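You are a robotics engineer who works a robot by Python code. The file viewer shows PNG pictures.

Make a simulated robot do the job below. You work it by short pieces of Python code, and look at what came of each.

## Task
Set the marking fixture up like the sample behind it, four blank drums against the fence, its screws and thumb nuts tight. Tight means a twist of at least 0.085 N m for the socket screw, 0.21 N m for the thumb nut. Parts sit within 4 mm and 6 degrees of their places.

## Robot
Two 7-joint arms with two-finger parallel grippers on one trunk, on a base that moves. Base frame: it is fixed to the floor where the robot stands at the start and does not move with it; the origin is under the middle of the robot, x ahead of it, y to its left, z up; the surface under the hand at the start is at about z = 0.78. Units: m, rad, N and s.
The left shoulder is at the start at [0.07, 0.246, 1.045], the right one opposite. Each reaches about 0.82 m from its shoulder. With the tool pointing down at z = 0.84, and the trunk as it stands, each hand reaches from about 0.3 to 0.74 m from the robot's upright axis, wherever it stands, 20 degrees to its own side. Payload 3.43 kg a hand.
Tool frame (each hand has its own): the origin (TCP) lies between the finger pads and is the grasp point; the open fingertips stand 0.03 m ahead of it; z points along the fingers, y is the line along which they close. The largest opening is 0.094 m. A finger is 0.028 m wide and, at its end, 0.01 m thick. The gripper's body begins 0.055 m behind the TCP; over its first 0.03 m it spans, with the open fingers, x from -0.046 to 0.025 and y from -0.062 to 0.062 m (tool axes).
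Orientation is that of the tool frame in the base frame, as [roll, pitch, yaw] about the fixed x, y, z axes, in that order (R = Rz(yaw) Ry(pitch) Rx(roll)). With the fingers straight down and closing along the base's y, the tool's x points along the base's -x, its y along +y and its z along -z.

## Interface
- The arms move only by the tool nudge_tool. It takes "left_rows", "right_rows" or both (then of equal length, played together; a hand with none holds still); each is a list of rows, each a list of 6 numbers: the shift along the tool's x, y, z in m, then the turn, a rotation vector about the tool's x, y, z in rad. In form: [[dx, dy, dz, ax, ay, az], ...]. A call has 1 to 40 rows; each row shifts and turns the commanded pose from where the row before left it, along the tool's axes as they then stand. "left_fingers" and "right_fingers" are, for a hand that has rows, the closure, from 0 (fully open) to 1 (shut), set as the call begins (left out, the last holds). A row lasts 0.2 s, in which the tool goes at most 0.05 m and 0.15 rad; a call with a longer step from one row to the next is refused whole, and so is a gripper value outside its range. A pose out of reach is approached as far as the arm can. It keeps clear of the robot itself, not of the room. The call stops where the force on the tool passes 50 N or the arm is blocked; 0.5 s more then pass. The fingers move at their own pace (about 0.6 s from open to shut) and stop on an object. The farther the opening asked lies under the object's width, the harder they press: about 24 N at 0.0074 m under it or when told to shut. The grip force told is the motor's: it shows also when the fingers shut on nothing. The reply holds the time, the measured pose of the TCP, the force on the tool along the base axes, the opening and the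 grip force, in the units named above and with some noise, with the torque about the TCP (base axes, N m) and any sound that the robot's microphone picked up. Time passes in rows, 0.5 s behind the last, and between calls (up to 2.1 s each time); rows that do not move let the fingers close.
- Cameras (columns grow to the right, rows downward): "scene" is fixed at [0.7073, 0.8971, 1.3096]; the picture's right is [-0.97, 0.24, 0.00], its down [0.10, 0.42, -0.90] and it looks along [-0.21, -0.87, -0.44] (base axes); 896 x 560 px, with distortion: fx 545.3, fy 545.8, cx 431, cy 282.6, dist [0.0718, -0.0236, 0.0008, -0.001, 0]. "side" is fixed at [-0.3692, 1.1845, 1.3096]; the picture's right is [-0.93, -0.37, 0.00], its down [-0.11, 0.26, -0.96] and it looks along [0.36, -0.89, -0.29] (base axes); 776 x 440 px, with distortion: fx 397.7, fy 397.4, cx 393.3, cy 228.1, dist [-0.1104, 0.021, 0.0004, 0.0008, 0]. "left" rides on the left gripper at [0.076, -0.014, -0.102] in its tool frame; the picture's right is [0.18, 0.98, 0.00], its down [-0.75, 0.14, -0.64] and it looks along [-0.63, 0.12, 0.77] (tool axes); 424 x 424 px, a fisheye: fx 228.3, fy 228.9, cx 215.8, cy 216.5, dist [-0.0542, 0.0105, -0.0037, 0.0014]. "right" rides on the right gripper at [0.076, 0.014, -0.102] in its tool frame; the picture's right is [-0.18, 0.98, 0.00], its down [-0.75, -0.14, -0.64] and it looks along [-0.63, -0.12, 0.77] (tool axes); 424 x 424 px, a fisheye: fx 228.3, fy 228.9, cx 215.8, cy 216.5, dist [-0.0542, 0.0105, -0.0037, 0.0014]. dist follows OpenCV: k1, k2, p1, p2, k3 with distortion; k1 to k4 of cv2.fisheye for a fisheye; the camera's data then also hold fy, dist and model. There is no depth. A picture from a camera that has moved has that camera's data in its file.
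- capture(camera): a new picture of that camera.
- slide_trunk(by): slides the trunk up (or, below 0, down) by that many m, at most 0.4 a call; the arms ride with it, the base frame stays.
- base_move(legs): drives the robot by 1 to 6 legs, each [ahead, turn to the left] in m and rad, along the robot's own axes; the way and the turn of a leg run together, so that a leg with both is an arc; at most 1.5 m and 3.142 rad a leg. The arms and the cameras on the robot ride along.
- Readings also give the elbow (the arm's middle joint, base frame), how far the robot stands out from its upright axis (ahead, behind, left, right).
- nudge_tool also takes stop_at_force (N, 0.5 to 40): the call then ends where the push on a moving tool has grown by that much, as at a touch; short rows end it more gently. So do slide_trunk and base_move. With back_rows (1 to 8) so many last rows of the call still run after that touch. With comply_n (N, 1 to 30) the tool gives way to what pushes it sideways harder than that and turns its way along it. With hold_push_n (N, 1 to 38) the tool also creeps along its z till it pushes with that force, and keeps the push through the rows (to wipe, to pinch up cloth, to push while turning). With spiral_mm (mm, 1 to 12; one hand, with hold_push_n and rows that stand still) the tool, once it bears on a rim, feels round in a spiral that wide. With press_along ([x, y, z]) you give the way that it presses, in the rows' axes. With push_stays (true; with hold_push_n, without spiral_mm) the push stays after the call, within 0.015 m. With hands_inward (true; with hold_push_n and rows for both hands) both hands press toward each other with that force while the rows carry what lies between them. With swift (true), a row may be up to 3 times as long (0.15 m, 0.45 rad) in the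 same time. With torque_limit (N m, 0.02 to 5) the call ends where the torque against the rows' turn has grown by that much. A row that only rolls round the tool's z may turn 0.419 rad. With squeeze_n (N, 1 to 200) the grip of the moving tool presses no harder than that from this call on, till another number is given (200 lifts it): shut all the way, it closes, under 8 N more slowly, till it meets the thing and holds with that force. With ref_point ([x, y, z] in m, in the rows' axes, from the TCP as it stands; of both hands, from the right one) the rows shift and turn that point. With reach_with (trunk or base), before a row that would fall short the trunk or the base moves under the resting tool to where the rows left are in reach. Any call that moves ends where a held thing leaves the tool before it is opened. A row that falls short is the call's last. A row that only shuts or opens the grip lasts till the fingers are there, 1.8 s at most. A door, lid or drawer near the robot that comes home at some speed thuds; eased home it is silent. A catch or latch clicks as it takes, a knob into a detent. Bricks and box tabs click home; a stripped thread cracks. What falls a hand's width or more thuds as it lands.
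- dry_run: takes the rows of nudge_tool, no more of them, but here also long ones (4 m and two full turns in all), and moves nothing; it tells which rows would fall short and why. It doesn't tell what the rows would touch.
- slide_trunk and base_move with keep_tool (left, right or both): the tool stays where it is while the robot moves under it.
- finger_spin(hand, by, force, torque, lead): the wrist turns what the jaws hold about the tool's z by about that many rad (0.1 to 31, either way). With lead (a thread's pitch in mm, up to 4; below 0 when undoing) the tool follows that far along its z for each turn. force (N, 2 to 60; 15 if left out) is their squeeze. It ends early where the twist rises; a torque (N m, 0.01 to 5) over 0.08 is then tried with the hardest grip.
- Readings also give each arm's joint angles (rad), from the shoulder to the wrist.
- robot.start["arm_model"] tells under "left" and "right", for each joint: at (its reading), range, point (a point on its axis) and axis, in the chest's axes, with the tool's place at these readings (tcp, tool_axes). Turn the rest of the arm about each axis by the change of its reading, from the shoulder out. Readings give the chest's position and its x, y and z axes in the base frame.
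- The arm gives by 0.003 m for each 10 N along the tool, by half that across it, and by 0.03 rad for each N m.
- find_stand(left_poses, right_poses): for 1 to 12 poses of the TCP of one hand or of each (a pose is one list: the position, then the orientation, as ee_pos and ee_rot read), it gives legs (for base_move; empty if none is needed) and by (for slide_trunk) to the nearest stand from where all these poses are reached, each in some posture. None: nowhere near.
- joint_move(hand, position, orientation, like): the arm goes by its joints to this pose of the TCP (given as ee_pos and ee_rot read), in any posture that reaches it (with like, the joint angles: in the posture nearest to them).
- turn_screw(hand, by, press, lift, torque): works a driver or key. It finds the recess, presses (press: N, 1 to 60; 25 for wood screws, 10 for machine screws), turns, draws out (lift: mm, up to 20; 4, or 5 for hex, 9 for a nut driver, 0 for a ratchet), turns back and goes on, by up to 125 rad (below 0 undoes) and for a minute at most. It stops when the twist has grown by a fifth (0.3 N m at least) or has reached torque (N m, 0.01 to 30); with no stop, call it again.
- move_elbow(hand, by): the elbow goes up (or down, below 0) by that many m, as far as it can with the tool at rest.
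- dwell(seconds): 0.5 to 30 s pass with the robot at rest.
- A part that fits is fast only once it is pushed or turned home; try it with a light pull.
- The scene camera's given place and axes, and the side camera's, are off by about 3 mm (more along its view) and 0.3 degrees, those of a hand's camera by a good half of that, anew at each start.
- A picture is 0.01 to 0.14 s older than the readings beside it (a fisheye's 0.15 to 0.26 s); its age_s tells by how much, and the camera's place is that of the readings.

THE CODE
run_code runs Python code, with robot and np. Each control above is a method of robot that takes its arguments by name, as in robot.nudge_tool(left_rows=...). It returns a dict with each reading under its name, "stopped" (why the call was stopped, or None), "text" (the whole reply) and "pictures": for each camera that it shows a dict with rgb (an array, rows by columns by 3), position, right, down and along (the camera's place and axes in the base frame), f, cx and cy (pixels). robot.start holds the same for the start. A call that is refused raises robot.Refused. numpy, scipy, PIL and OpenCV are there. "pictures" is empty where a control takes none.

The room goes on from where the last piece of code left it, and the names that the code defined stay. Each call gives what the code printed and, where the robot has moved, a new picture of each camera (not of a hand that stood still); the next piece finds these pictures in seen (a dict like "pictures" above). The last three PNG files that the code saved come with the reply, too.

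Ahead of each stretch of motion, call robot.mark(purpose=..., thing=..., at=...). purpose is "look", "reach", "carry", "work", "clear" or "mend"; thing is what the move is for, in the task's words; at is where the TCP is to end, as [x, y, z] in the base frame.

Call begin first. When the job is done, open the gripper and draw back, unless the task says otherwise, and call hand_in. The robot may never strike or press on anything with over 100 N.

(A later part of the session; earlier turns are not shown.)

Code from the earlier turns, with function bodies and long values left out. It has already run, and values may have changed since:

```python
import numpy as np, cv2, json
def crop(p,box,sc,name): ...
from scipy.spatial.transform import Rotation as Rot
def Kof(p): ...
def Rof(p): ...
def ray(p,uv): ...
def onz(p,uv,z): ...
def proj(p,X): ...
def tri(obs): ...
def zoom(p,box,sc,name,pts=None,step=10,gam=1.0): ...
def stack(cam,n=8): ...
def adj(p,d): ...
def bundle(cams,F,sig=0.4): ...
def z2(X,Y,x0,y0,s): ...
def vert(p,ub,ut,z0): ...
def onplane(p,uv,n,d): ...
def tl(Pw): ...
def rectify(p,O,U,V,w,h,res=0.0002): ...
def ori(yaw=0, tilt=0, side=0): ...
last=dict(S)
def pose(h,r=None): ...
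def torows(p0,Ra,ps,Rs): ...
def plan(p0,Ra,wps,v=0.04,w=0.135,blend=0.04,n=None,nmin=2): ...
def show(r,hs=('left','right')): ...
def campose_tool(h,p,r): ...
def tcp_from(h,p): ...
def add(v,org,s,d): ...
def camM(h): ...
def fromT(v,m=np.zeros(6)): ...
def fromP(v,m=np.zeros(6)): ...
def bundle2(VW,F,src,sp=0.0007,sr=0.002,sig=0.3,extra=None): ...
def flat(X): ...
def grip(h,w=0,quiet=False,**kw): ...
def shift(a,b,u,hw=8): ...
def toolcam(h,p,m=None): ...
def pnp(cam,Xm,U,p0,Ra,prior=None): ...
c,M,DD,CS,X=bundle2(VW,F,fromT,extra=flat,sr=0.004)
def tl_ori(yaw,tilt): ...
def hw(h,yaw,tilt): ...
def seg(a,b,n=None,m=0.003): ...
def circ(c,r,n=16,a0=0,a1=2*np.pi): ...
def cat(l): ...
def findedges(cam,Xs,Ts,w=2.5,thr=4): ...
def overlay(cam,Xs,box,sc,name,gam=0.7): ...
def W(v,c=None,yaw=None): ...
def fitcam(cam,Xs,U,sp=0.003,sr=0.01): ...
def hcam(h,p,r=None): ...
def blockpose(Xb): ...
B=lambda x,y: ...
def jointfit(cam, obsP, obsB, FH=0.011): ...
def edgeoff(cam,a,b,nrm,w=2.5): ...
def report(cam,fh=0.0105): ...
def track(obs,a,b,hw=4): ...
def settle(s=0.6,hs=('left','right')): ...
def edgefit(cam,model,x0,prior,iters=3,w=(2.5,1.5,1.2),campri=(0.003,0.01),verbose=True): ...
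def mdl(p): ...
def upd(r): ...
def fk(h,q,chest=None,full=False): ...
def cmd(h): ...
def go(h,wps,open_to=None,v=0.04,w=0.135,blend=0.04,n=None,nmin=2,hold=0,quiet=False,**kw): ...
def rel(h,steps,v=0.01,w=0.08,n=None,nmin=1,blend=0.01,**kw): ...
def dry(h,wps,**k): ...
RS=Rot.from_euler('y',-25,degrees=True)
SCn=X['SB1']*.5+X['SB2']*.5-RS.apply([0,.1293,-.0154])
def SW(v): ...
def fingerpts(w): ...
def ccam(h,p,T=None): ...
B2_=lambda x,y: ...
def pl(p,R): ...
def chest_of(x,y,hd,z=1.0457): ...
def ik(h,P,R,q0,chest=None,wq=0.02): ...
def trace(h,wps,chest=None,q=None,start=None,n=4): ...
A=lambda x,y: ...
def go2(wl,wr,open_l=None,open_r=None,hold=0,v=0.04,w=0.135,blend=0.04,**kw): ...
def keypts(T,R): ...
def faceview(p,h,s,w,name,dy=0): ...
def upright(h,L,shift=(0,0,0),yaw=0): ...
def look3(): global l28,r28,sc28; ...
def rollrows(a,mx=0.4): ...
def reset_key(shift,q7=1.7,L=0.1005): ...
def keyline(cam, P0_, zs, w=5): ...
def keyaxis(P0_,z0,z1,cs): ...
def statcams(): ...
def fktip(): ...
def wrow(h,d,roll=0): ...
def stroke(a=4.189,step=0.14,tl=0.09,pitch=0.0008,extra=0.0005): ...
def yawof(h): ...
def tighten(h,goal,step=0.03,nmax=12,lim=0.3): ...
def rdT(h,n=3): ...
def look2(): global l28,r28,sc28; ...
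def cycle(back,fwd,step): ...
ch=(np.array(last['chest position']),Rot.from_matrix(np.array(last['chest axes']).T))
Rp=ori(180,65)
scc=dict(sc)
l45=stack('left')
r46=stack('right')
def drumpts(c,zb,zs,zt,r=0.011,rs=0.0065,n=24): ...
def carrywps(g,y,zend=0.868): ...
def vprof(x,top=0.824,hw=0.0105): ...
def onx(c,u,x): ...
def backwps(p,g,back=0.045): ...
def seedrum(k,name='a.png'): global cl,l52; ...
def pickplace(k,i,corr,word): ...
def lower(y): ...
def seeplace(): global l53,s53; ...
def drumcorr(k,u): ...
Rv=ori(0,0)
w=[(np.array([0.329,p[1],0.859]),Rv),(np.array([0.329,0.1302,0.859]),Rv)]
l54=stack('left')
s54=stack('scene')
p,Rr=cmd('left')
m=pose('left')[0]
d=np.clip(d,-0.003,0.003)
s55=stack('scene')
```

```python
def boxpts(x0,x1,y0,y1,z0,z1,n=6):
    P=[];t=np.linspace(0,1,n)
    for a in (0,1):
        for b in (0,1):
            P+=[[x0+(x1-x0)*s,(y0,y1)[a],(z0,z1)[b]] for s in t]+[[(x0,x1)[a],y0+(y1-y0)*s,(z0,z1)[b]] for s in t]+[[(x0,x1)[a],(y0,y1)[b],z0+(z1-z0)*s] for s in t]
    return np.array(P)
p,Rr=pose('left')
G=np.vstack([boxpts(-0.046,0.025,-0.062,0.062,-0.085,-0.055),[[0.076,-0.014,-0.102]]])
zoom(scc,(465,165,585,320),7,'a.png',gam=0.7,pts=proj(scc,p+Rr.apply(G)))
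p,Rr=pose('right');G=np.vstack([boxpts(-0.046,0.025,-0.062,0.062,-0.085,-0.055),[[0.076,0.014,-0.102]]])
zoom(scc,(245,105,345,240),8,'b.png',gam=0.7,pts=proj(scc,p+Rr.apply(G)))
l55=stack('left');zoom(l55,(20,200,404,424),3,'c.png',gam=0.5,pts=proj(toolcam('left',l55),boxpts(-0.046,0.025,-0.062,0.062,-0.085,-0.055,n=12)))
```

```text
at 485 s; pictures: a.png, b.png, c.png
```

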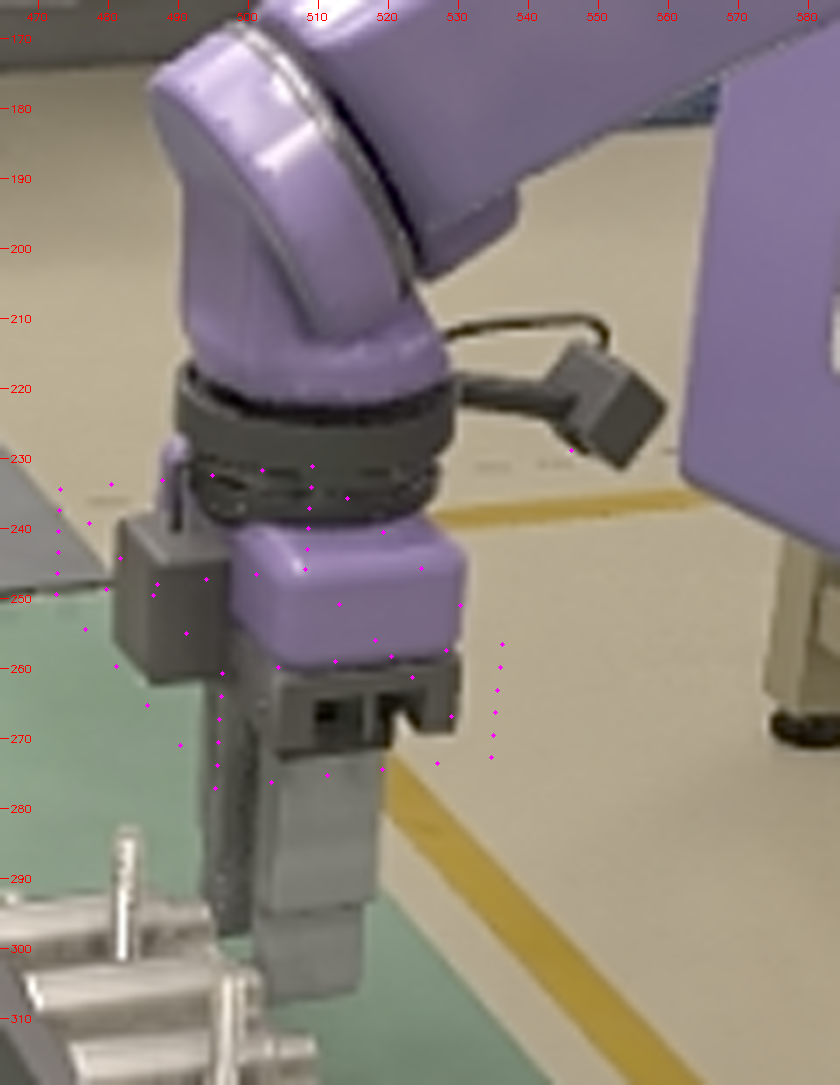

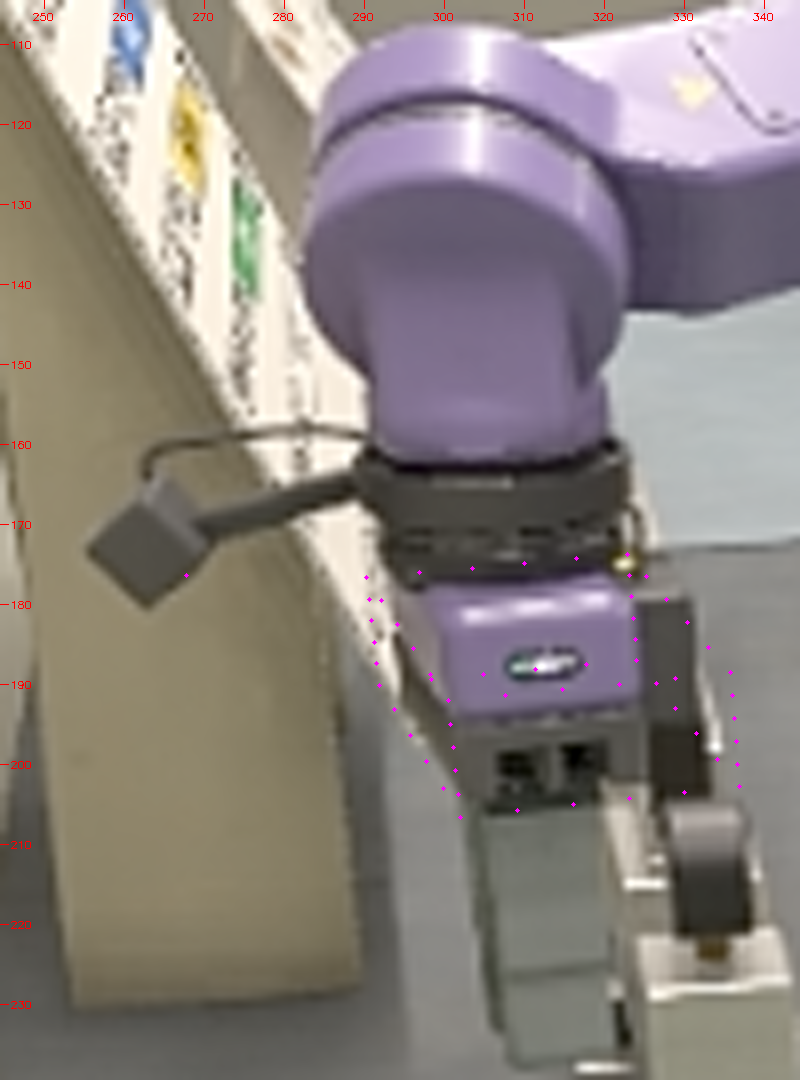

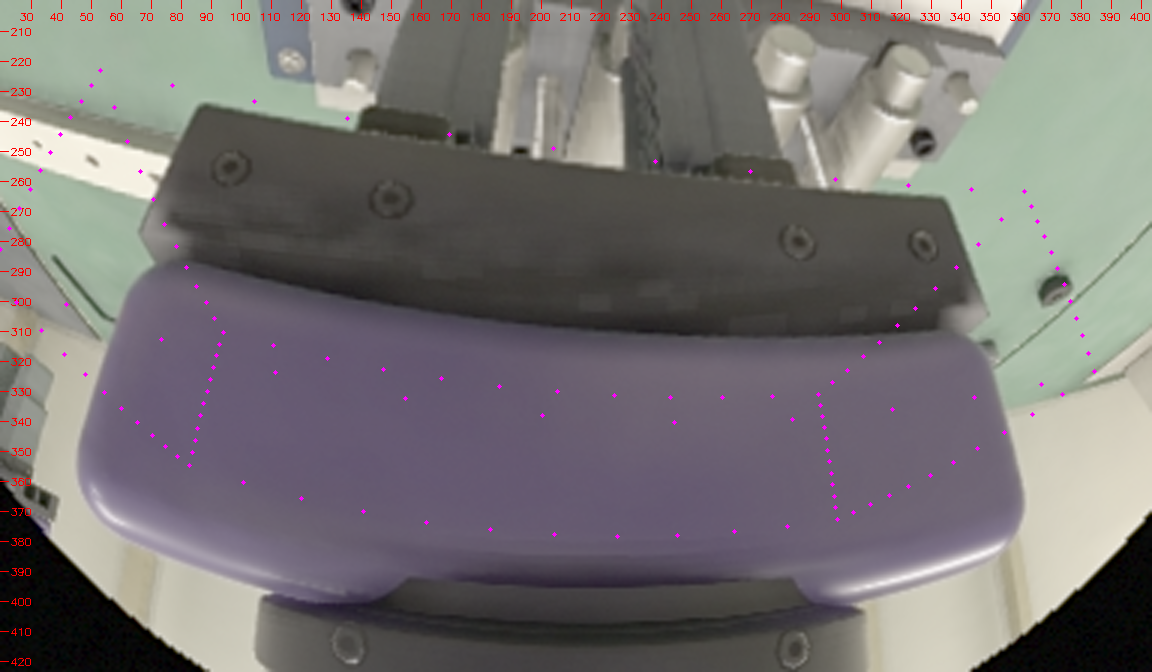

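```python
print(SCn,RS.as_euler('xyz',degrees=True))
zoom(scc,(210,250,350,420),6,'a.png',gam=0.8)
c45=ccam('left',l45,(np.array([0.6132,0.3797,0.8738]),Rp))
zoom(l45,(240,60,424,260),5,'b.png',gam=0.8)
zoom(r46,(0,0,300,220),4,'c.png',gam=0.8)
```

```text
[0.7225 0.0932 0.873 ] [  0. -25.   0.]
at 485 s; pictures: a.png, b.png, c.png
```

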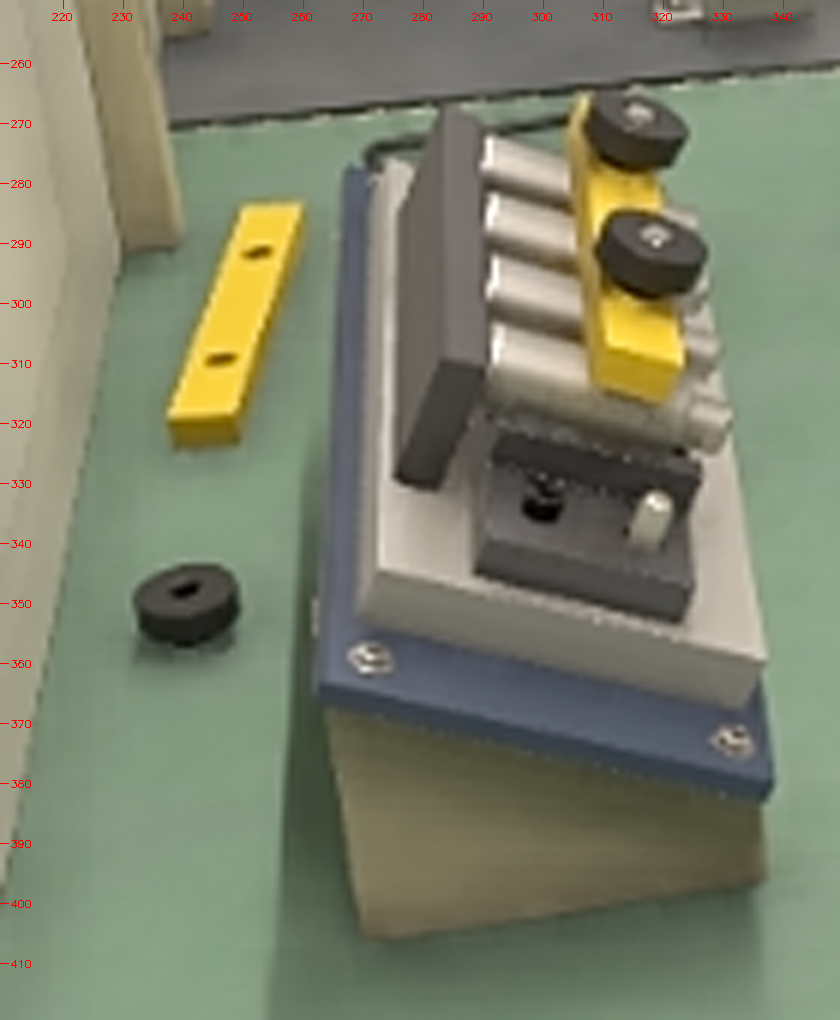

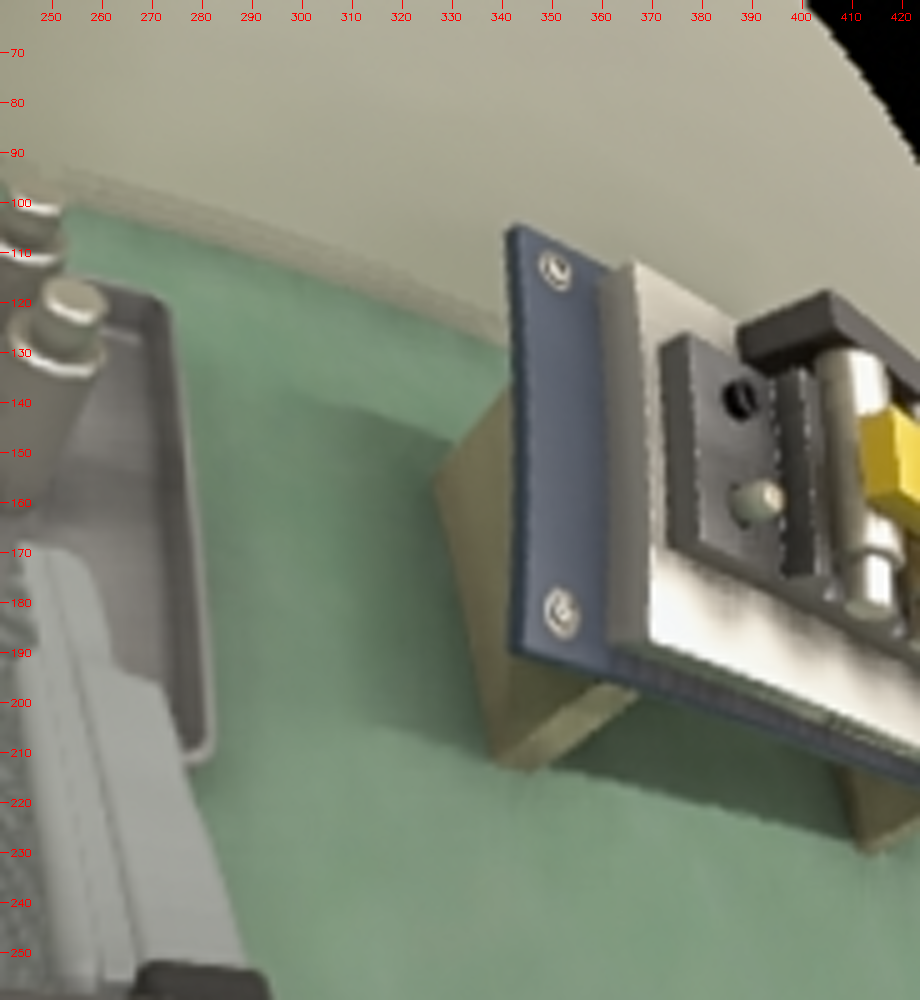

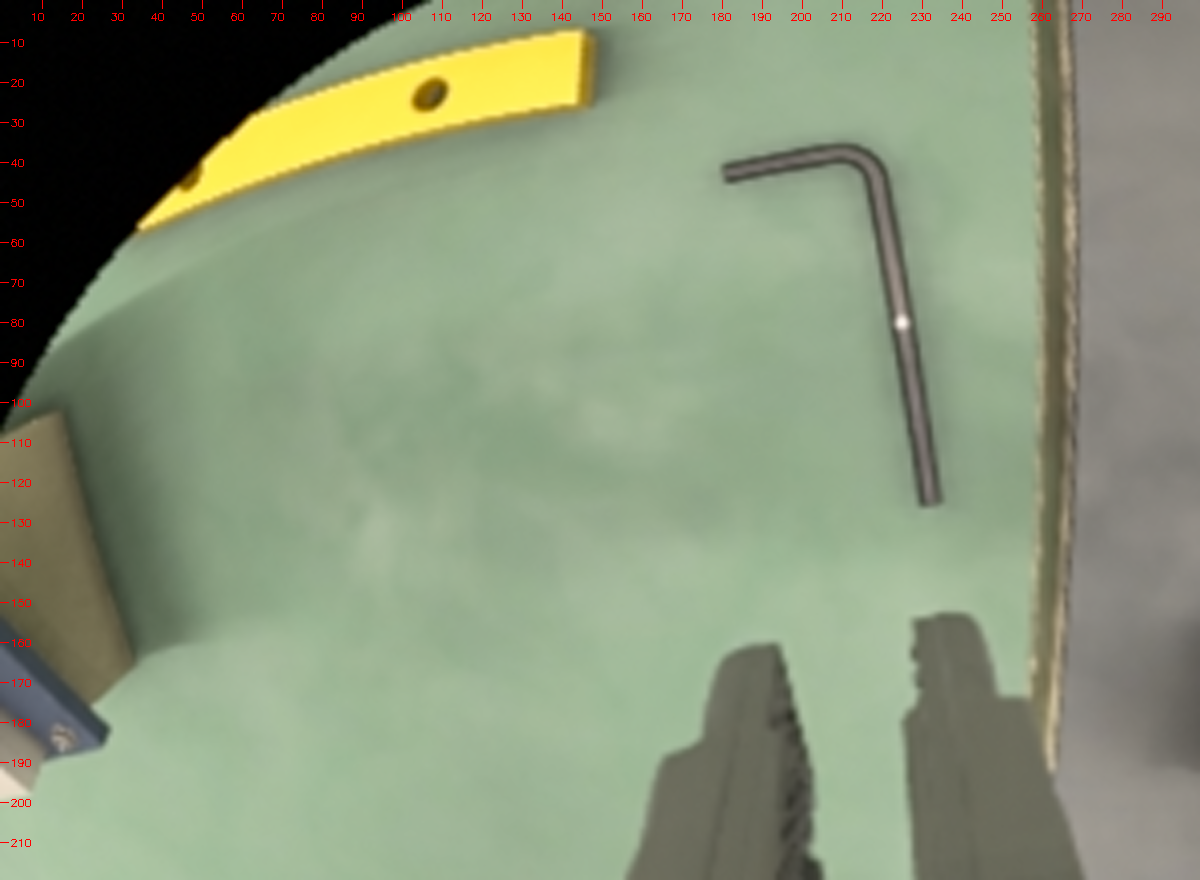

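```python
print('blue top',tri([(scc,(262.6,363.6)),(c45,(343.3,104.5))]))
print('blue low',tri([(scc,(262.2,366.6)),(c45,(340.6,106.5))]))
print('fence top rear',tri([(scc,(283.3,310)),(c45,(406,117.5))]))
print('plate top rear',tri([(scc,(272,344.3)),(c45,(366.5,112))]))
print('wall scene',[onz(scc,u,0.7805) for u in[(229.5,294),(220,347),(210,398)]])
print('wall left',[onz(c45,u,0.7805) for u in[(260,101.5),(300,115),(340,130)]])
print('post',[onz(scc,u,0.7805) for u in[(229.5,291.5),(239.5,290.5)]])
c46=ccam('right',r46,(np.array([0.689,-0.2639,0.9016]),Rot.from_euler('xyz',last['right_ee_rot'])))
for us,ur in [((252.3,291.5),(107,23)),((249.8,283.3),(146,6.5)),((260.2,283),(145.5,25.5))]: print('bar',tri([(scc,us),(c46,ur)]))
print([onz(scc,u,0.7905) for u in [(252.3,291.5),(246.3,309.2),(249.8,283.3),(260.2,283),(237.3,319),(249.3,318.3)]])
for z in(0.7935,0.796,0.798):print('N2',onz(scc,(240.5,347.6),z))
zoom(scc,(225,335,260,365),25,'a.png',gam=0.5,step=5)
zoom(scc,(428,477,465,513),22,'b.png',gam=0.5,step=5)
zoom(scc,(300,258,335,305),20,'c.png',gam=0.5,step=5)
```

```text
blue top (array([0.7797, 0.2328, 0.8785]), [array([0.1, 0.3]), array([ 0.2, -0.1])])
blue low (array([0.7807, 0.2335, 0.8738]), [array([0.1, 0.6]), array([ 0.5, -0.2])])
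fence top rear (array([0.7474, 0.1685, 0.9236]), [array([ 0.1, -0.3]), array([-0.3,  0.1])])
plate top rear (array([0.7664, 0.2071, 0.8911]), [array([0. , 0.4]), array([ 0.4, -0.1])])
wall scene [array([ 0.869 , -0.1974,  0.7805]), array([0.8689, 0.0104, 0.7805]), array([0.8697, 0.1555, 0.7805])]
wall left [array([0.8709, 0.3076, 0.7805]), array([0.8654, 0.2344, 0.7805]), array([0.8653, 0.1457, 0.7805])]
post [array([ 0.8699, -0.2093,  0.7805]), array([ 0.8502, -0.2092,  0.7805])]
bar (array([ 0.8216, -0.1703,  0.794 ]), [array([-0.2, -0. ]), array([0.1, 0.4])])
bar (array([ 0.8279, -0.2095,  0.7947]), [array([-0.1, -0. ]), array([0. , 0.2])])
bar (array([ 0.8071, -0.2077,  0.7938]), [array([-0.1,  0. ]), array([0. , 0.2])])
[array([ 0.822 , -0.1773,  0.7905]), array([ 0.8299, -0.1017,  0.7905]), array([ 0.8287, -0.2184,  0.7905]), array([ 0.8076, -0.2147,  0.7905]), array([ 0.844 , -0.0661,  0.7905]), array([ 0.8226, -0.0634,  0.7905])]
N2 [0.8314 0.0427 0.7935]
N2 [0.8308 0.0468 0.796 ]
N2 [0.8303 0.0502 0.798 ]
at 485 s; pictures: a.png, b.png, c.png
```

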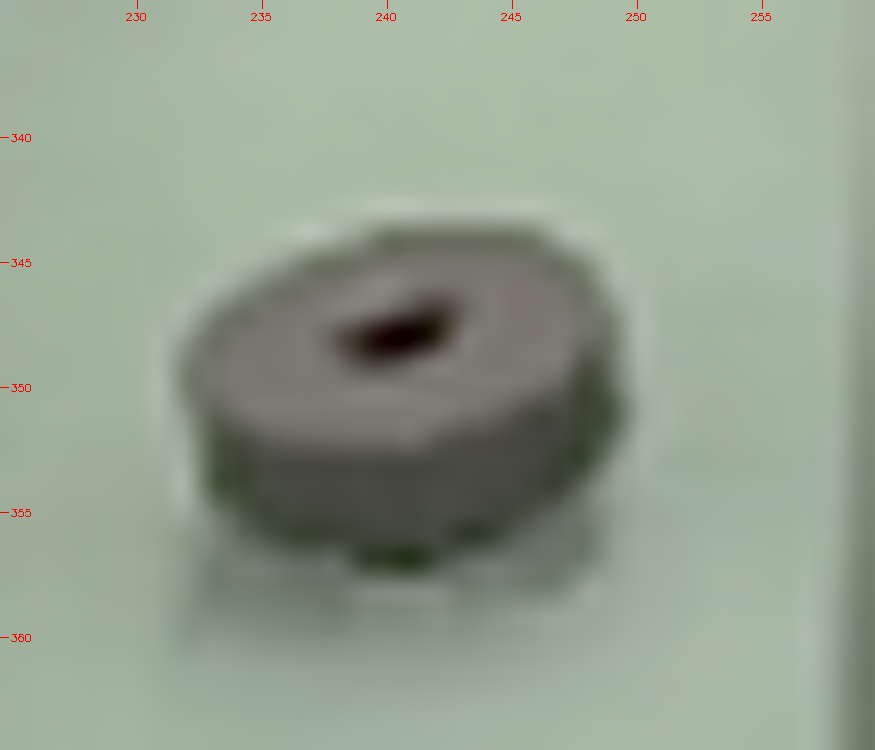

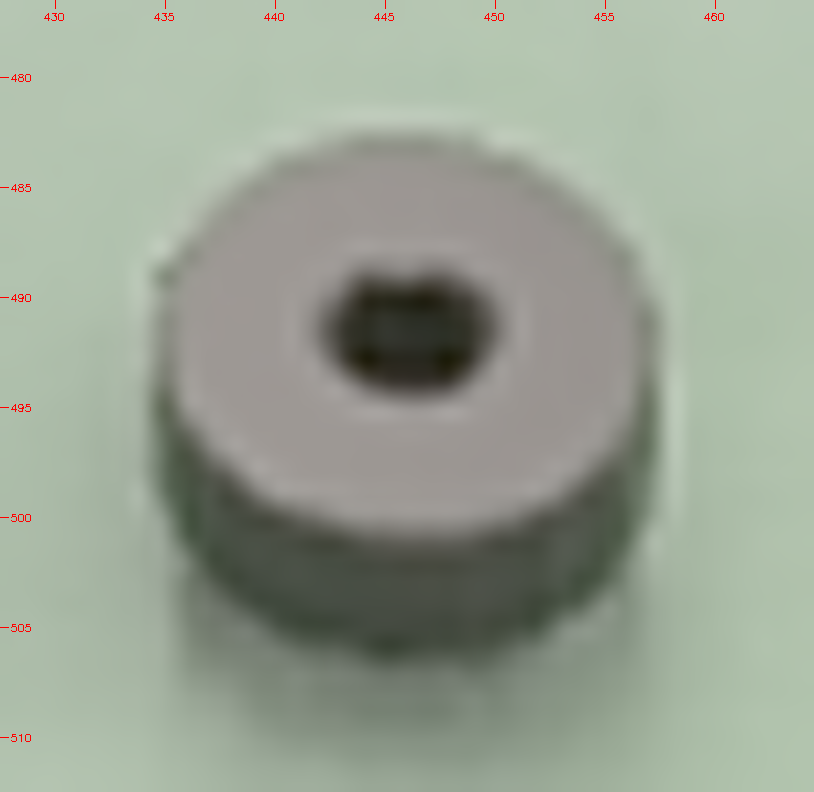

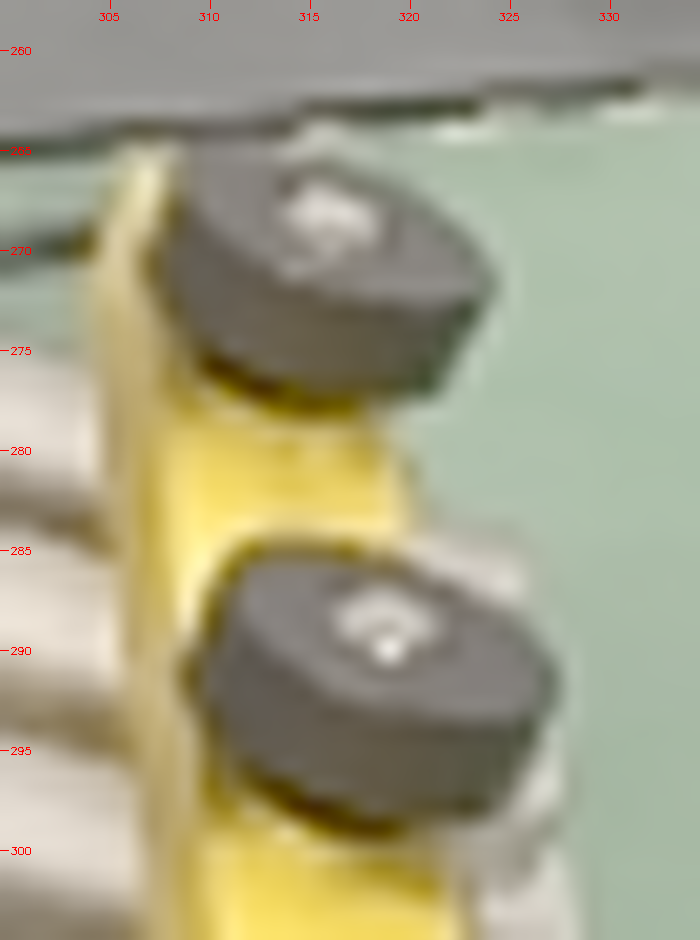

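```python
def vline(x,y,z0=0.7805,z1=1.2,n=15): return np.c_[np.full(n,x),np.full(n,y),np.linspace(z0,z1,n)]
zoom(scc,(120,400,230,560),6,'a.png',gam=1.3)
zoom(scc,(170,150,260,310),6,'b.png',gam=1.3,pts=proj(scc,np.vstack([vline(x,-0.209) for x in(0.85,0.87,0.885)])))
c52=ccam('left',l52,(np.array([0.7032,0.3877,0.8623]),Rp))
zoom(l52,(90,0,330,170),5,'c.png',gam=1.3)
```

```text
at 485 s; pictures: a.png, b.png, c.png
```

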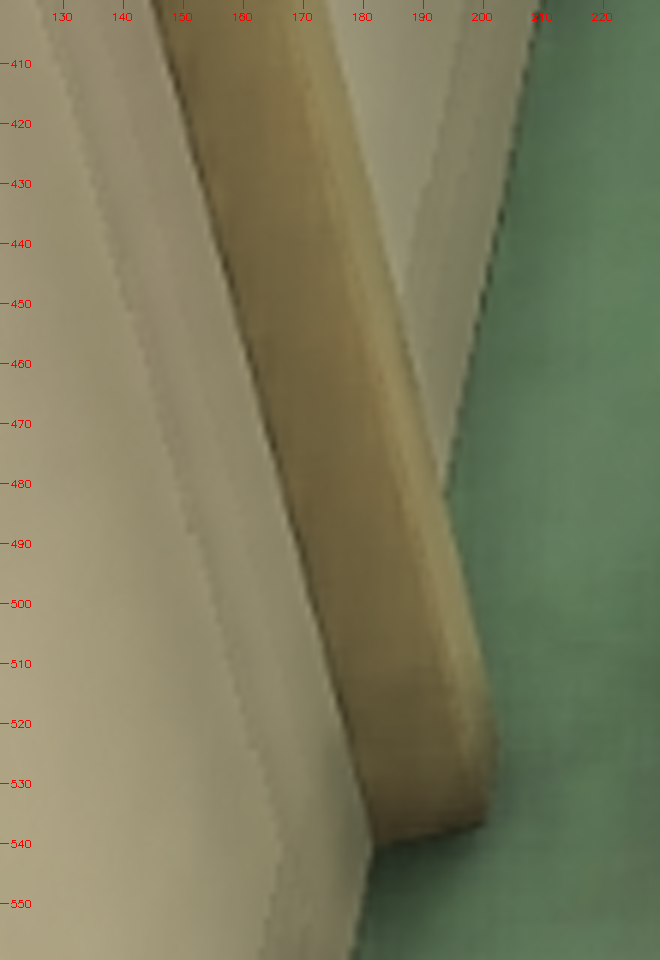

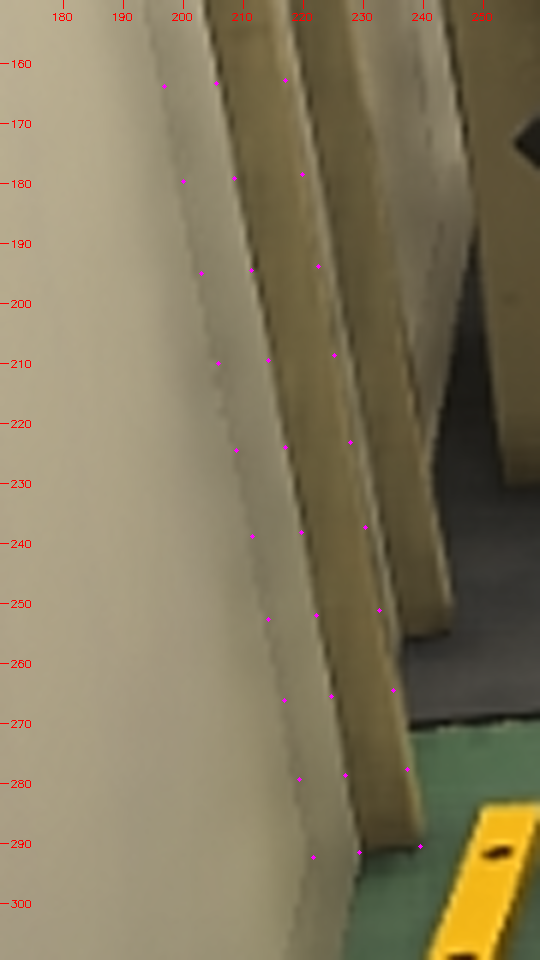

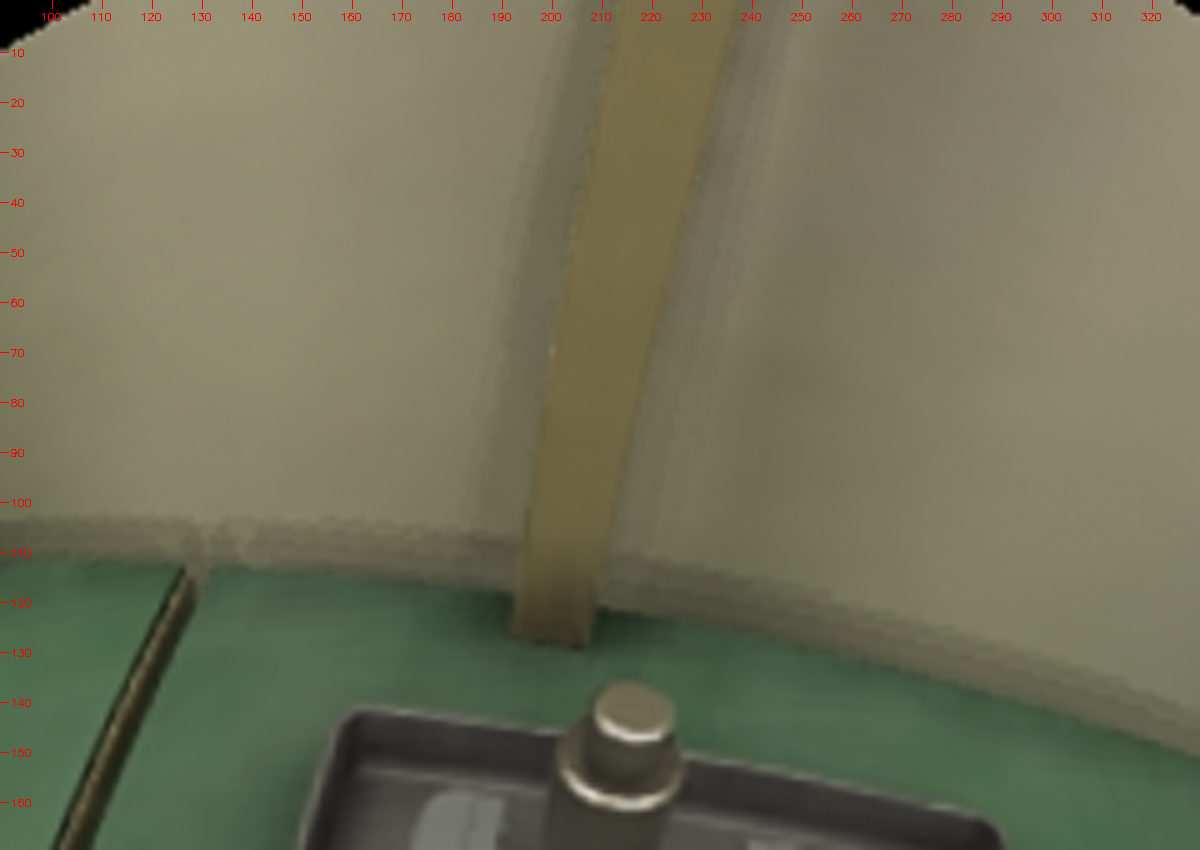

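```python
sd56=stack('side',10);sdc=dict(CS['sd']);sdc['rgb']=sd56['rgb']
def hl(x,z,y0=-4,y1=0.5,n=25): return np.c_[np.full(n,x),np.linspace(y0,y1,n),np.full(n,z)]
zoom(sdc,(250,270,400,440),6,'a.png',gam=0.5,pts=proj(sdc,np.vstack([hl(0.87,0,-2,0.5),hl(0.92,0,-2,0.5)])))
zoom(scc,(220,0,330,150),6,'b.png',gam=0.8)
zoom(sdc,(380,0,520,260),4,'c.png',gam=0.8)
```

```text
at 485 s; pictures: a.png, b.png, c.png
```

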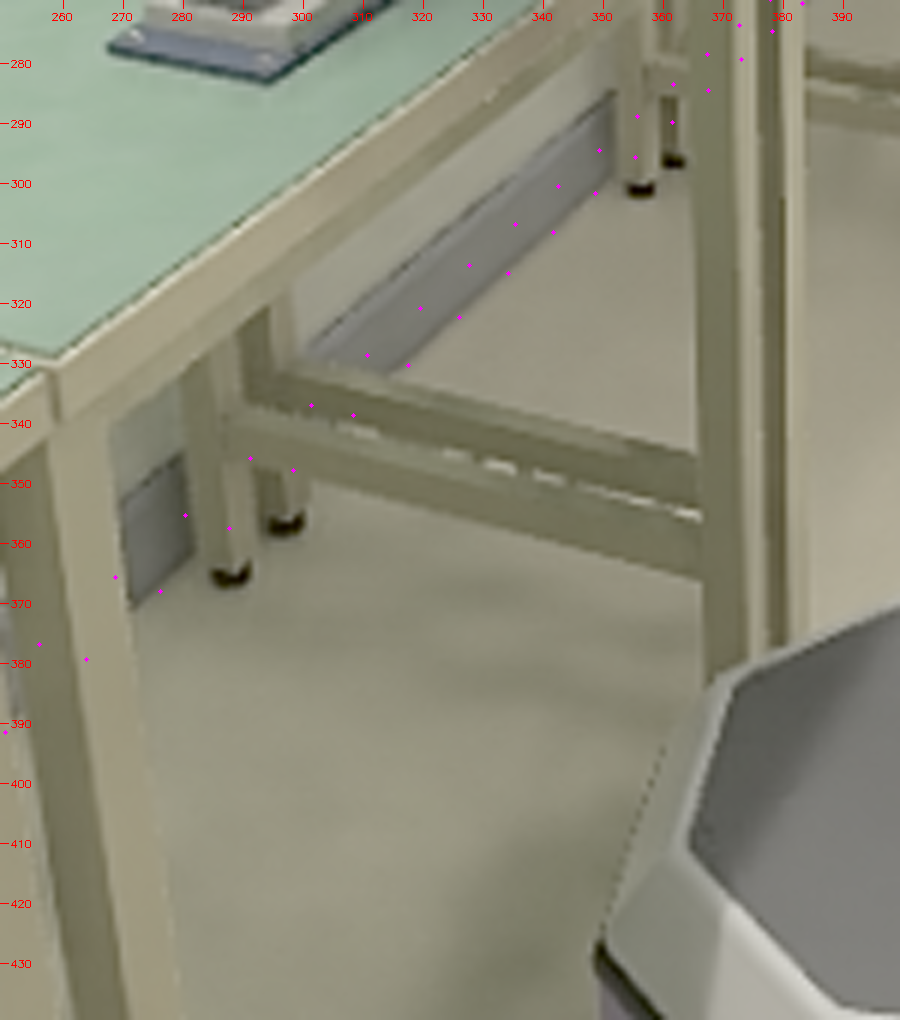

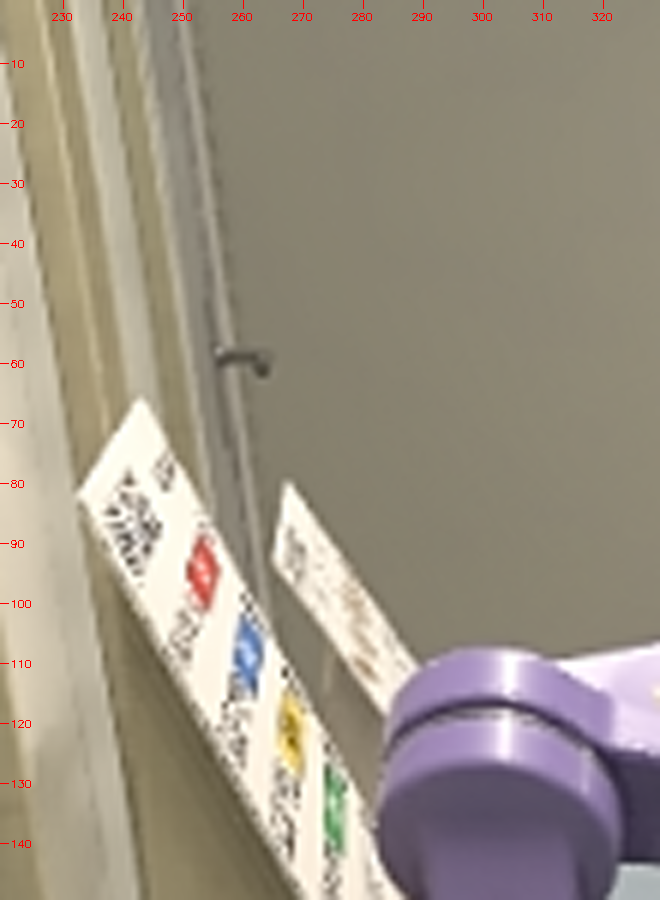

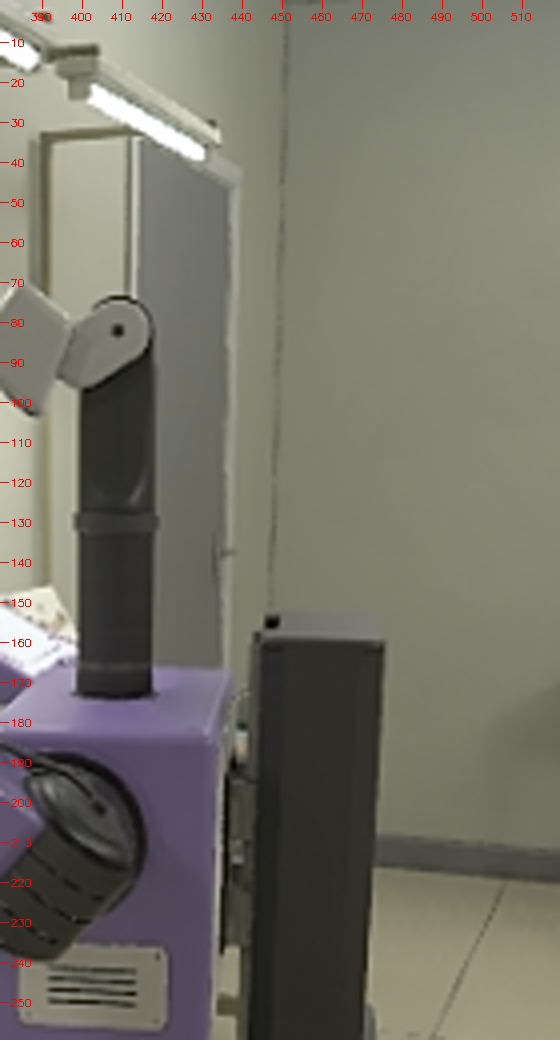

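```python
def cambox(h,hw=0.0125,d0=0.0,d1=0.022,n=5):
    s=-1 if h=='left' else 1
    o=np.array([0.076,0.014*s,-0.102]);r_=np.array([-0.18*s,0.98,0]);d_=np.array([-0.75,-0.14*s,-0.64]);a_=np.array([-0.63,-0.12*s,0.77])
    B=boxpts(-hw,hw,-hw,hw,-d1,-d0,n);return o+B@np.array([r_,d_,a_])
def cylpts(r,z0,z1,c=(0,0),n=16):
    a=np.linspace(0,2*np.pi,n,endpoint=False);return np.vstack([np.c_[c[0]+r*np.cos(a),c[1]+r*np.sin(a),np.full(n,z)] for z in np.linspace(z0,z1,3)])
def gmodel(h):
    s=-1 if h=='left' else 1
    return dict(body=boxpts(-0.025,0.025,-0.046,0.046,-0.10,-0.055),box=boxpts(-0.046,-0.025,-0.017,0.017,-0.10,-0.058),flange=cylpts(0.036,-0.135,-0.105),
      cam=cambox(h),arm=np.linspace([0.03,0.005*s,-0.125],[0.078,0.016*s,-0.112],8))
for h,box,sc_,nm in(('left',(470,190,570,310),9,'a.png'),('right',(245,140,345,240),9,'b.png')):
    p,Rr=pose(h);G=np.vstack(list(gmodel(h).values()))
    zoom(scc,box,sc_,nm,gam=0.7,pts=proj(scc,p+Rr.apply(G)))
P_,R_,J=fk('left',last['left_joint angles'],ch,True);print([R_.inv().apply(j-P_).round(3) for j in J])
```

```text
[array([ 0.331,  0.135, -0.182]), array([ 0.347,  0.202, -0.182]), array([ 0.285,  0.226, -0.238]), array([ 0.124,  0.262, -0.359]), array([ 0.067,  0.178, -0.315]), array([-0.  ,  0.  , -0.19]), array([-0.   ,  0.   , -0.135])]
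at 485 s; pictures: a.png, b.png
```

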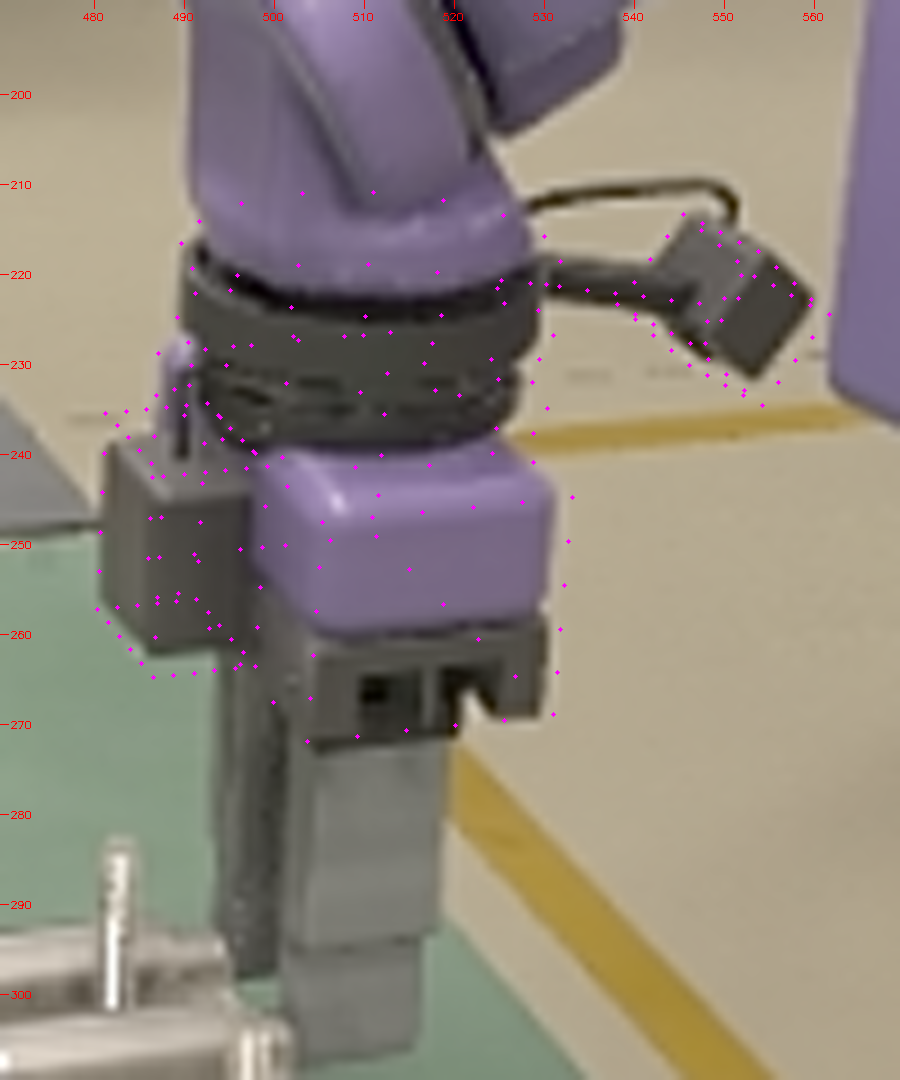

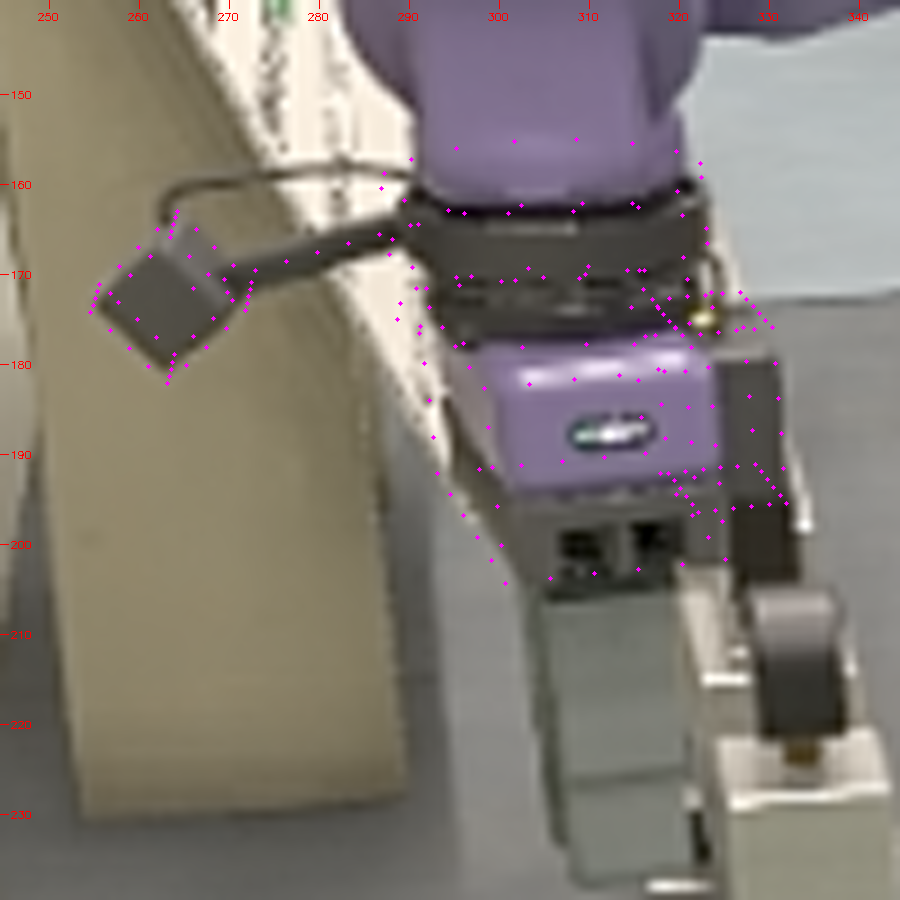

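```python
def sdbox(P,lo,hi):
    lo,hi=np.array(lo),np.array(hi);q=np.maximum(lo-P,P-hi);return np.linalg.norm(np.maximum(q,0),axis=1)+np.minimum(q.max(1),0)
SB={'blue':([-.0545,-.141,-.026],[.0545,.141,-.017]),'plate':([-.048,-.114,-.018],[.0485,.114,0]),'flange':([-.026,-.107,0],[.026,.107,.0115]),'drums':([-.031,-.076,0],[.033,.076,.041]),
'fence':([.033,-.076,0],[.0445,.076,.036]),'bar':([-.011,-.077,0],[.011,.077,.053]),'nut':([-.014,-.052,0],[.014,.052,.068]),'pin':([.009,-.097,0],[.017,-.089,.025])}
def gm2(h,w):
    g=gmodel(h);g['cam']=cambox(h,0.011,0,0.021)
    g['fing']=np.vstack([boxpts(-.015,.015,s*w/2,s*(w/2+0.014),-0.055,0.004) for s in(1,-1)]+[boxpts(-.014,.014,s*w/2,s*(w/2+0.010),0.004,0.03) for s in(1,-1)])
    a=np.random.RandomState(0).randn(200,3);g['wrist']=np.array([0,0,-0.19])+0.055*a/np.linalg.norm(a,axis=1)[:,None];return g
def clear(h,p,Rr,w,g=None,verbose=False,wall=0.883):
    g=g or gm2(h,w);out=[]
    for k,G in g.items():
        Pw=p+Rr.apply(G);Ps=RS.inv().apply(Pw-SCn)
        out.append((wall-Pw[:,0].max(),k,'wall'));out.append((sdbox(Pw,[.85,-.231,.7],[.87,-.207,2]).min(),k,'post'))
        for n,(lo,hi) in SB.items(): out.append((sdbox(Ps,lo,hi).min(),k,n))
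    out.sort()
    if verbose: print([(round(a*1000,1),b,c) for a,b,c in out[:6]])
    return out[0][0]
def tcp_for(c,Rr,zt,dx=0):
    # the pad point (dx,0,zt) lies at c
    return np.array(c)-Rr.apply([dx,0,zt])
N2=np.array([0.831,0.045,0.7895])
g_=gm2('left',0.036);res=[]
for yaw in (0,10,15,20,25,30,40,50,60,75,90,-15,-30):
  best=[]
  for tilt in (0,2,3,4,6):
    for side in (0,3,6,9):
      for dx in (-0.004,0,0.004):
        Rr=ori(yaw,tilt,side);p=tcp_for(N2,Rr,0.0245,dx);best.append((clear('left',p,Rr,0.036,g_),yaw,tilt,side,dx))
  best.sort(reverse=True);print(np.round(best[0],4),[np.round(b,4) for b in best if b[3]<=3][0],[np.round(b,4) for b in best if b[3]==0 and b[4]==0][0])
```

```text
[-0.0032  0.      0.      9.     -0.004 ] [-0.004  0.     0.     0.    -0.004] [-0.0051  0.      0.      0.      0.    ]
[ 0.0055 10.      2.      9.     -0.004 ] [-0.0025 10.      0.      3.     -0.004 ] [-0.0043 10.      0.      0.      0.    ]
[ 0.0067 15.      3.      6.      0.    ] [ 0.0019 15.      2.      3.      0.    ] [-0.0027 15.      0.      0.      0.    ]
[ 0.006 20.     3.     3.     0.   ] [ 0.006 20.     3.     3.     0.   ] [ 0.0024 20.      2.      0.      0.    ]
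[ 0.0053 25.      4.      6.      0.004 ] [ 0.005 25.     4.     3.     0.004] [ 0.0044 25.      2.      0.      0.    ]
[ 0.0042 30.      3.      6.      0.004 ] [ 0.0041 30.      3.      3.      0.004 ] [ 0.002 30.     2.     0.     0.   ]
[ 0.0018 40.      2.      9.      0.004 ] [ 0.0015 40.      2.      3.      0.004 ] [-0.0017 40.      2.      0.      0.    ]
[-0.0013 50.      0.      6.     -0.004 ] [-0.0013 50.      0.      3.     -0.004 ] [-0.0029 50.      0.      0.      0.    ]
[-0.0013 60.      0.      0.     -0.004 ] [-0.0013 60.      0.      0.     -0.004 ] [-0.0025 60.      0.      0.      0.    ]
[-0.0017 75.      0.      3.     -0.004 ] [-0.0017 75.      0.      3.     -0.004 ] [-0.0027 75.      0.      0.      0.    ]
[ 0.0012 90.      2.      9.     -0.004 ] [ 0.0008 90.      2.      0.      0.004 ] [ 0.0008 90.      2.      0.      0.    ]
[ -0.0036 -15.       2.       9.       0.004 ] [ -0.0039 -15.       0.       0.       0.    ] [ -0.0039 -15.       0.       0.       0.    ]
[ -0.0047 -30.       2.       9.       0.004 ] [ -0.0051 -30.       3.       0.       0.004 ] [ -0.0057 -30.       0.       0.       0.    ]
at 485 s; pictures: none, as the robot has not moved
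```

```python
zoom(sdc,(335,340,510,440),6,'a.png',gam=0.6)
zoom(scc,(540,100,800,560),2,'b.png',gam=0.7)
RD=last['right_ee_pos']
bar_c=np.array([0.8254,-0.1327,0.7865]);Rb=ori(-95.9,3,0);gb=tcp_for(bar_c,Rb,0.025)
Rn=ori(22,2.5,2);gn=tcp_for(N2,Rn,0.0245)
clear('left',gn,Rn,0.036,verbose=True)
for t in(0,3,5): clear('right',tcp_for(bar_c,ori(-95.9,t,0),0.025),ori(-95.9,t,0),0.034,verbose=True)
E=lambda p,R:list(map(float,p))+list(map(float,R.as_euler('xyz')))
print(robot.find_stand(left_poses=[E(gn,Rn),E(gn+[0,0,0.14],Rn)],right_poses=[E(gb,Rb),E(gb+[0,0,0.1],Rb)])['text'])
print(last['stands out'])
```

```text
[(np.float64(5.5), 'body', 'blue'), (np.float64(6.5), 'wrist', 'wall'), (np.float64(6.6), 'box', 'wall'), (np.float64(8.5), 'cam', 'fence'), (np.float64(11.7), 'cam', 'flange'), (np.float64(12.5), 'cam', 'plate')]
[(np.float64(3.0), 'wrist', 'wall'), (np.float64(9.3), 'body', 'wall'), (np.float64(19.1), 'cam', 'wall'), (np.float64(21.8), 'flange', 'wall'), (np.float64(24.0), 'wrist', 'post'), (np.float64(25.2), 'fing', 'wall')]
[(np.float64(13.5), 'body', 'wall'), (np.float64(14.1), 'wrist', 'wall'), (np.float64(26.3), 'cam', 'wall'), (np.float64(26.4), 'fing', 'wall'), (np.float64(28.6), 'flange', 'wall'), (np.float64(31.0), 'wrist', 'post')]
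[(np.float64(16.4), 'body', 'wall'), (np.float64(21.6), 'wrist', 'wall'), (np.float64(27.2), 'fing', 'wall'), (np.float64(31.1), 'cam', 'wall'), (np.float64(33.3), 'flange', 'wall'), (np.float64(33.3), 'box', 'post')]
legs: [[0.3, 0.0], [0.0, -0.262]]
by: 0.1
[0.712, 0.272, 0.326, 0.513]
at 485 s; pictures: scene, side, a.png, b.png
```

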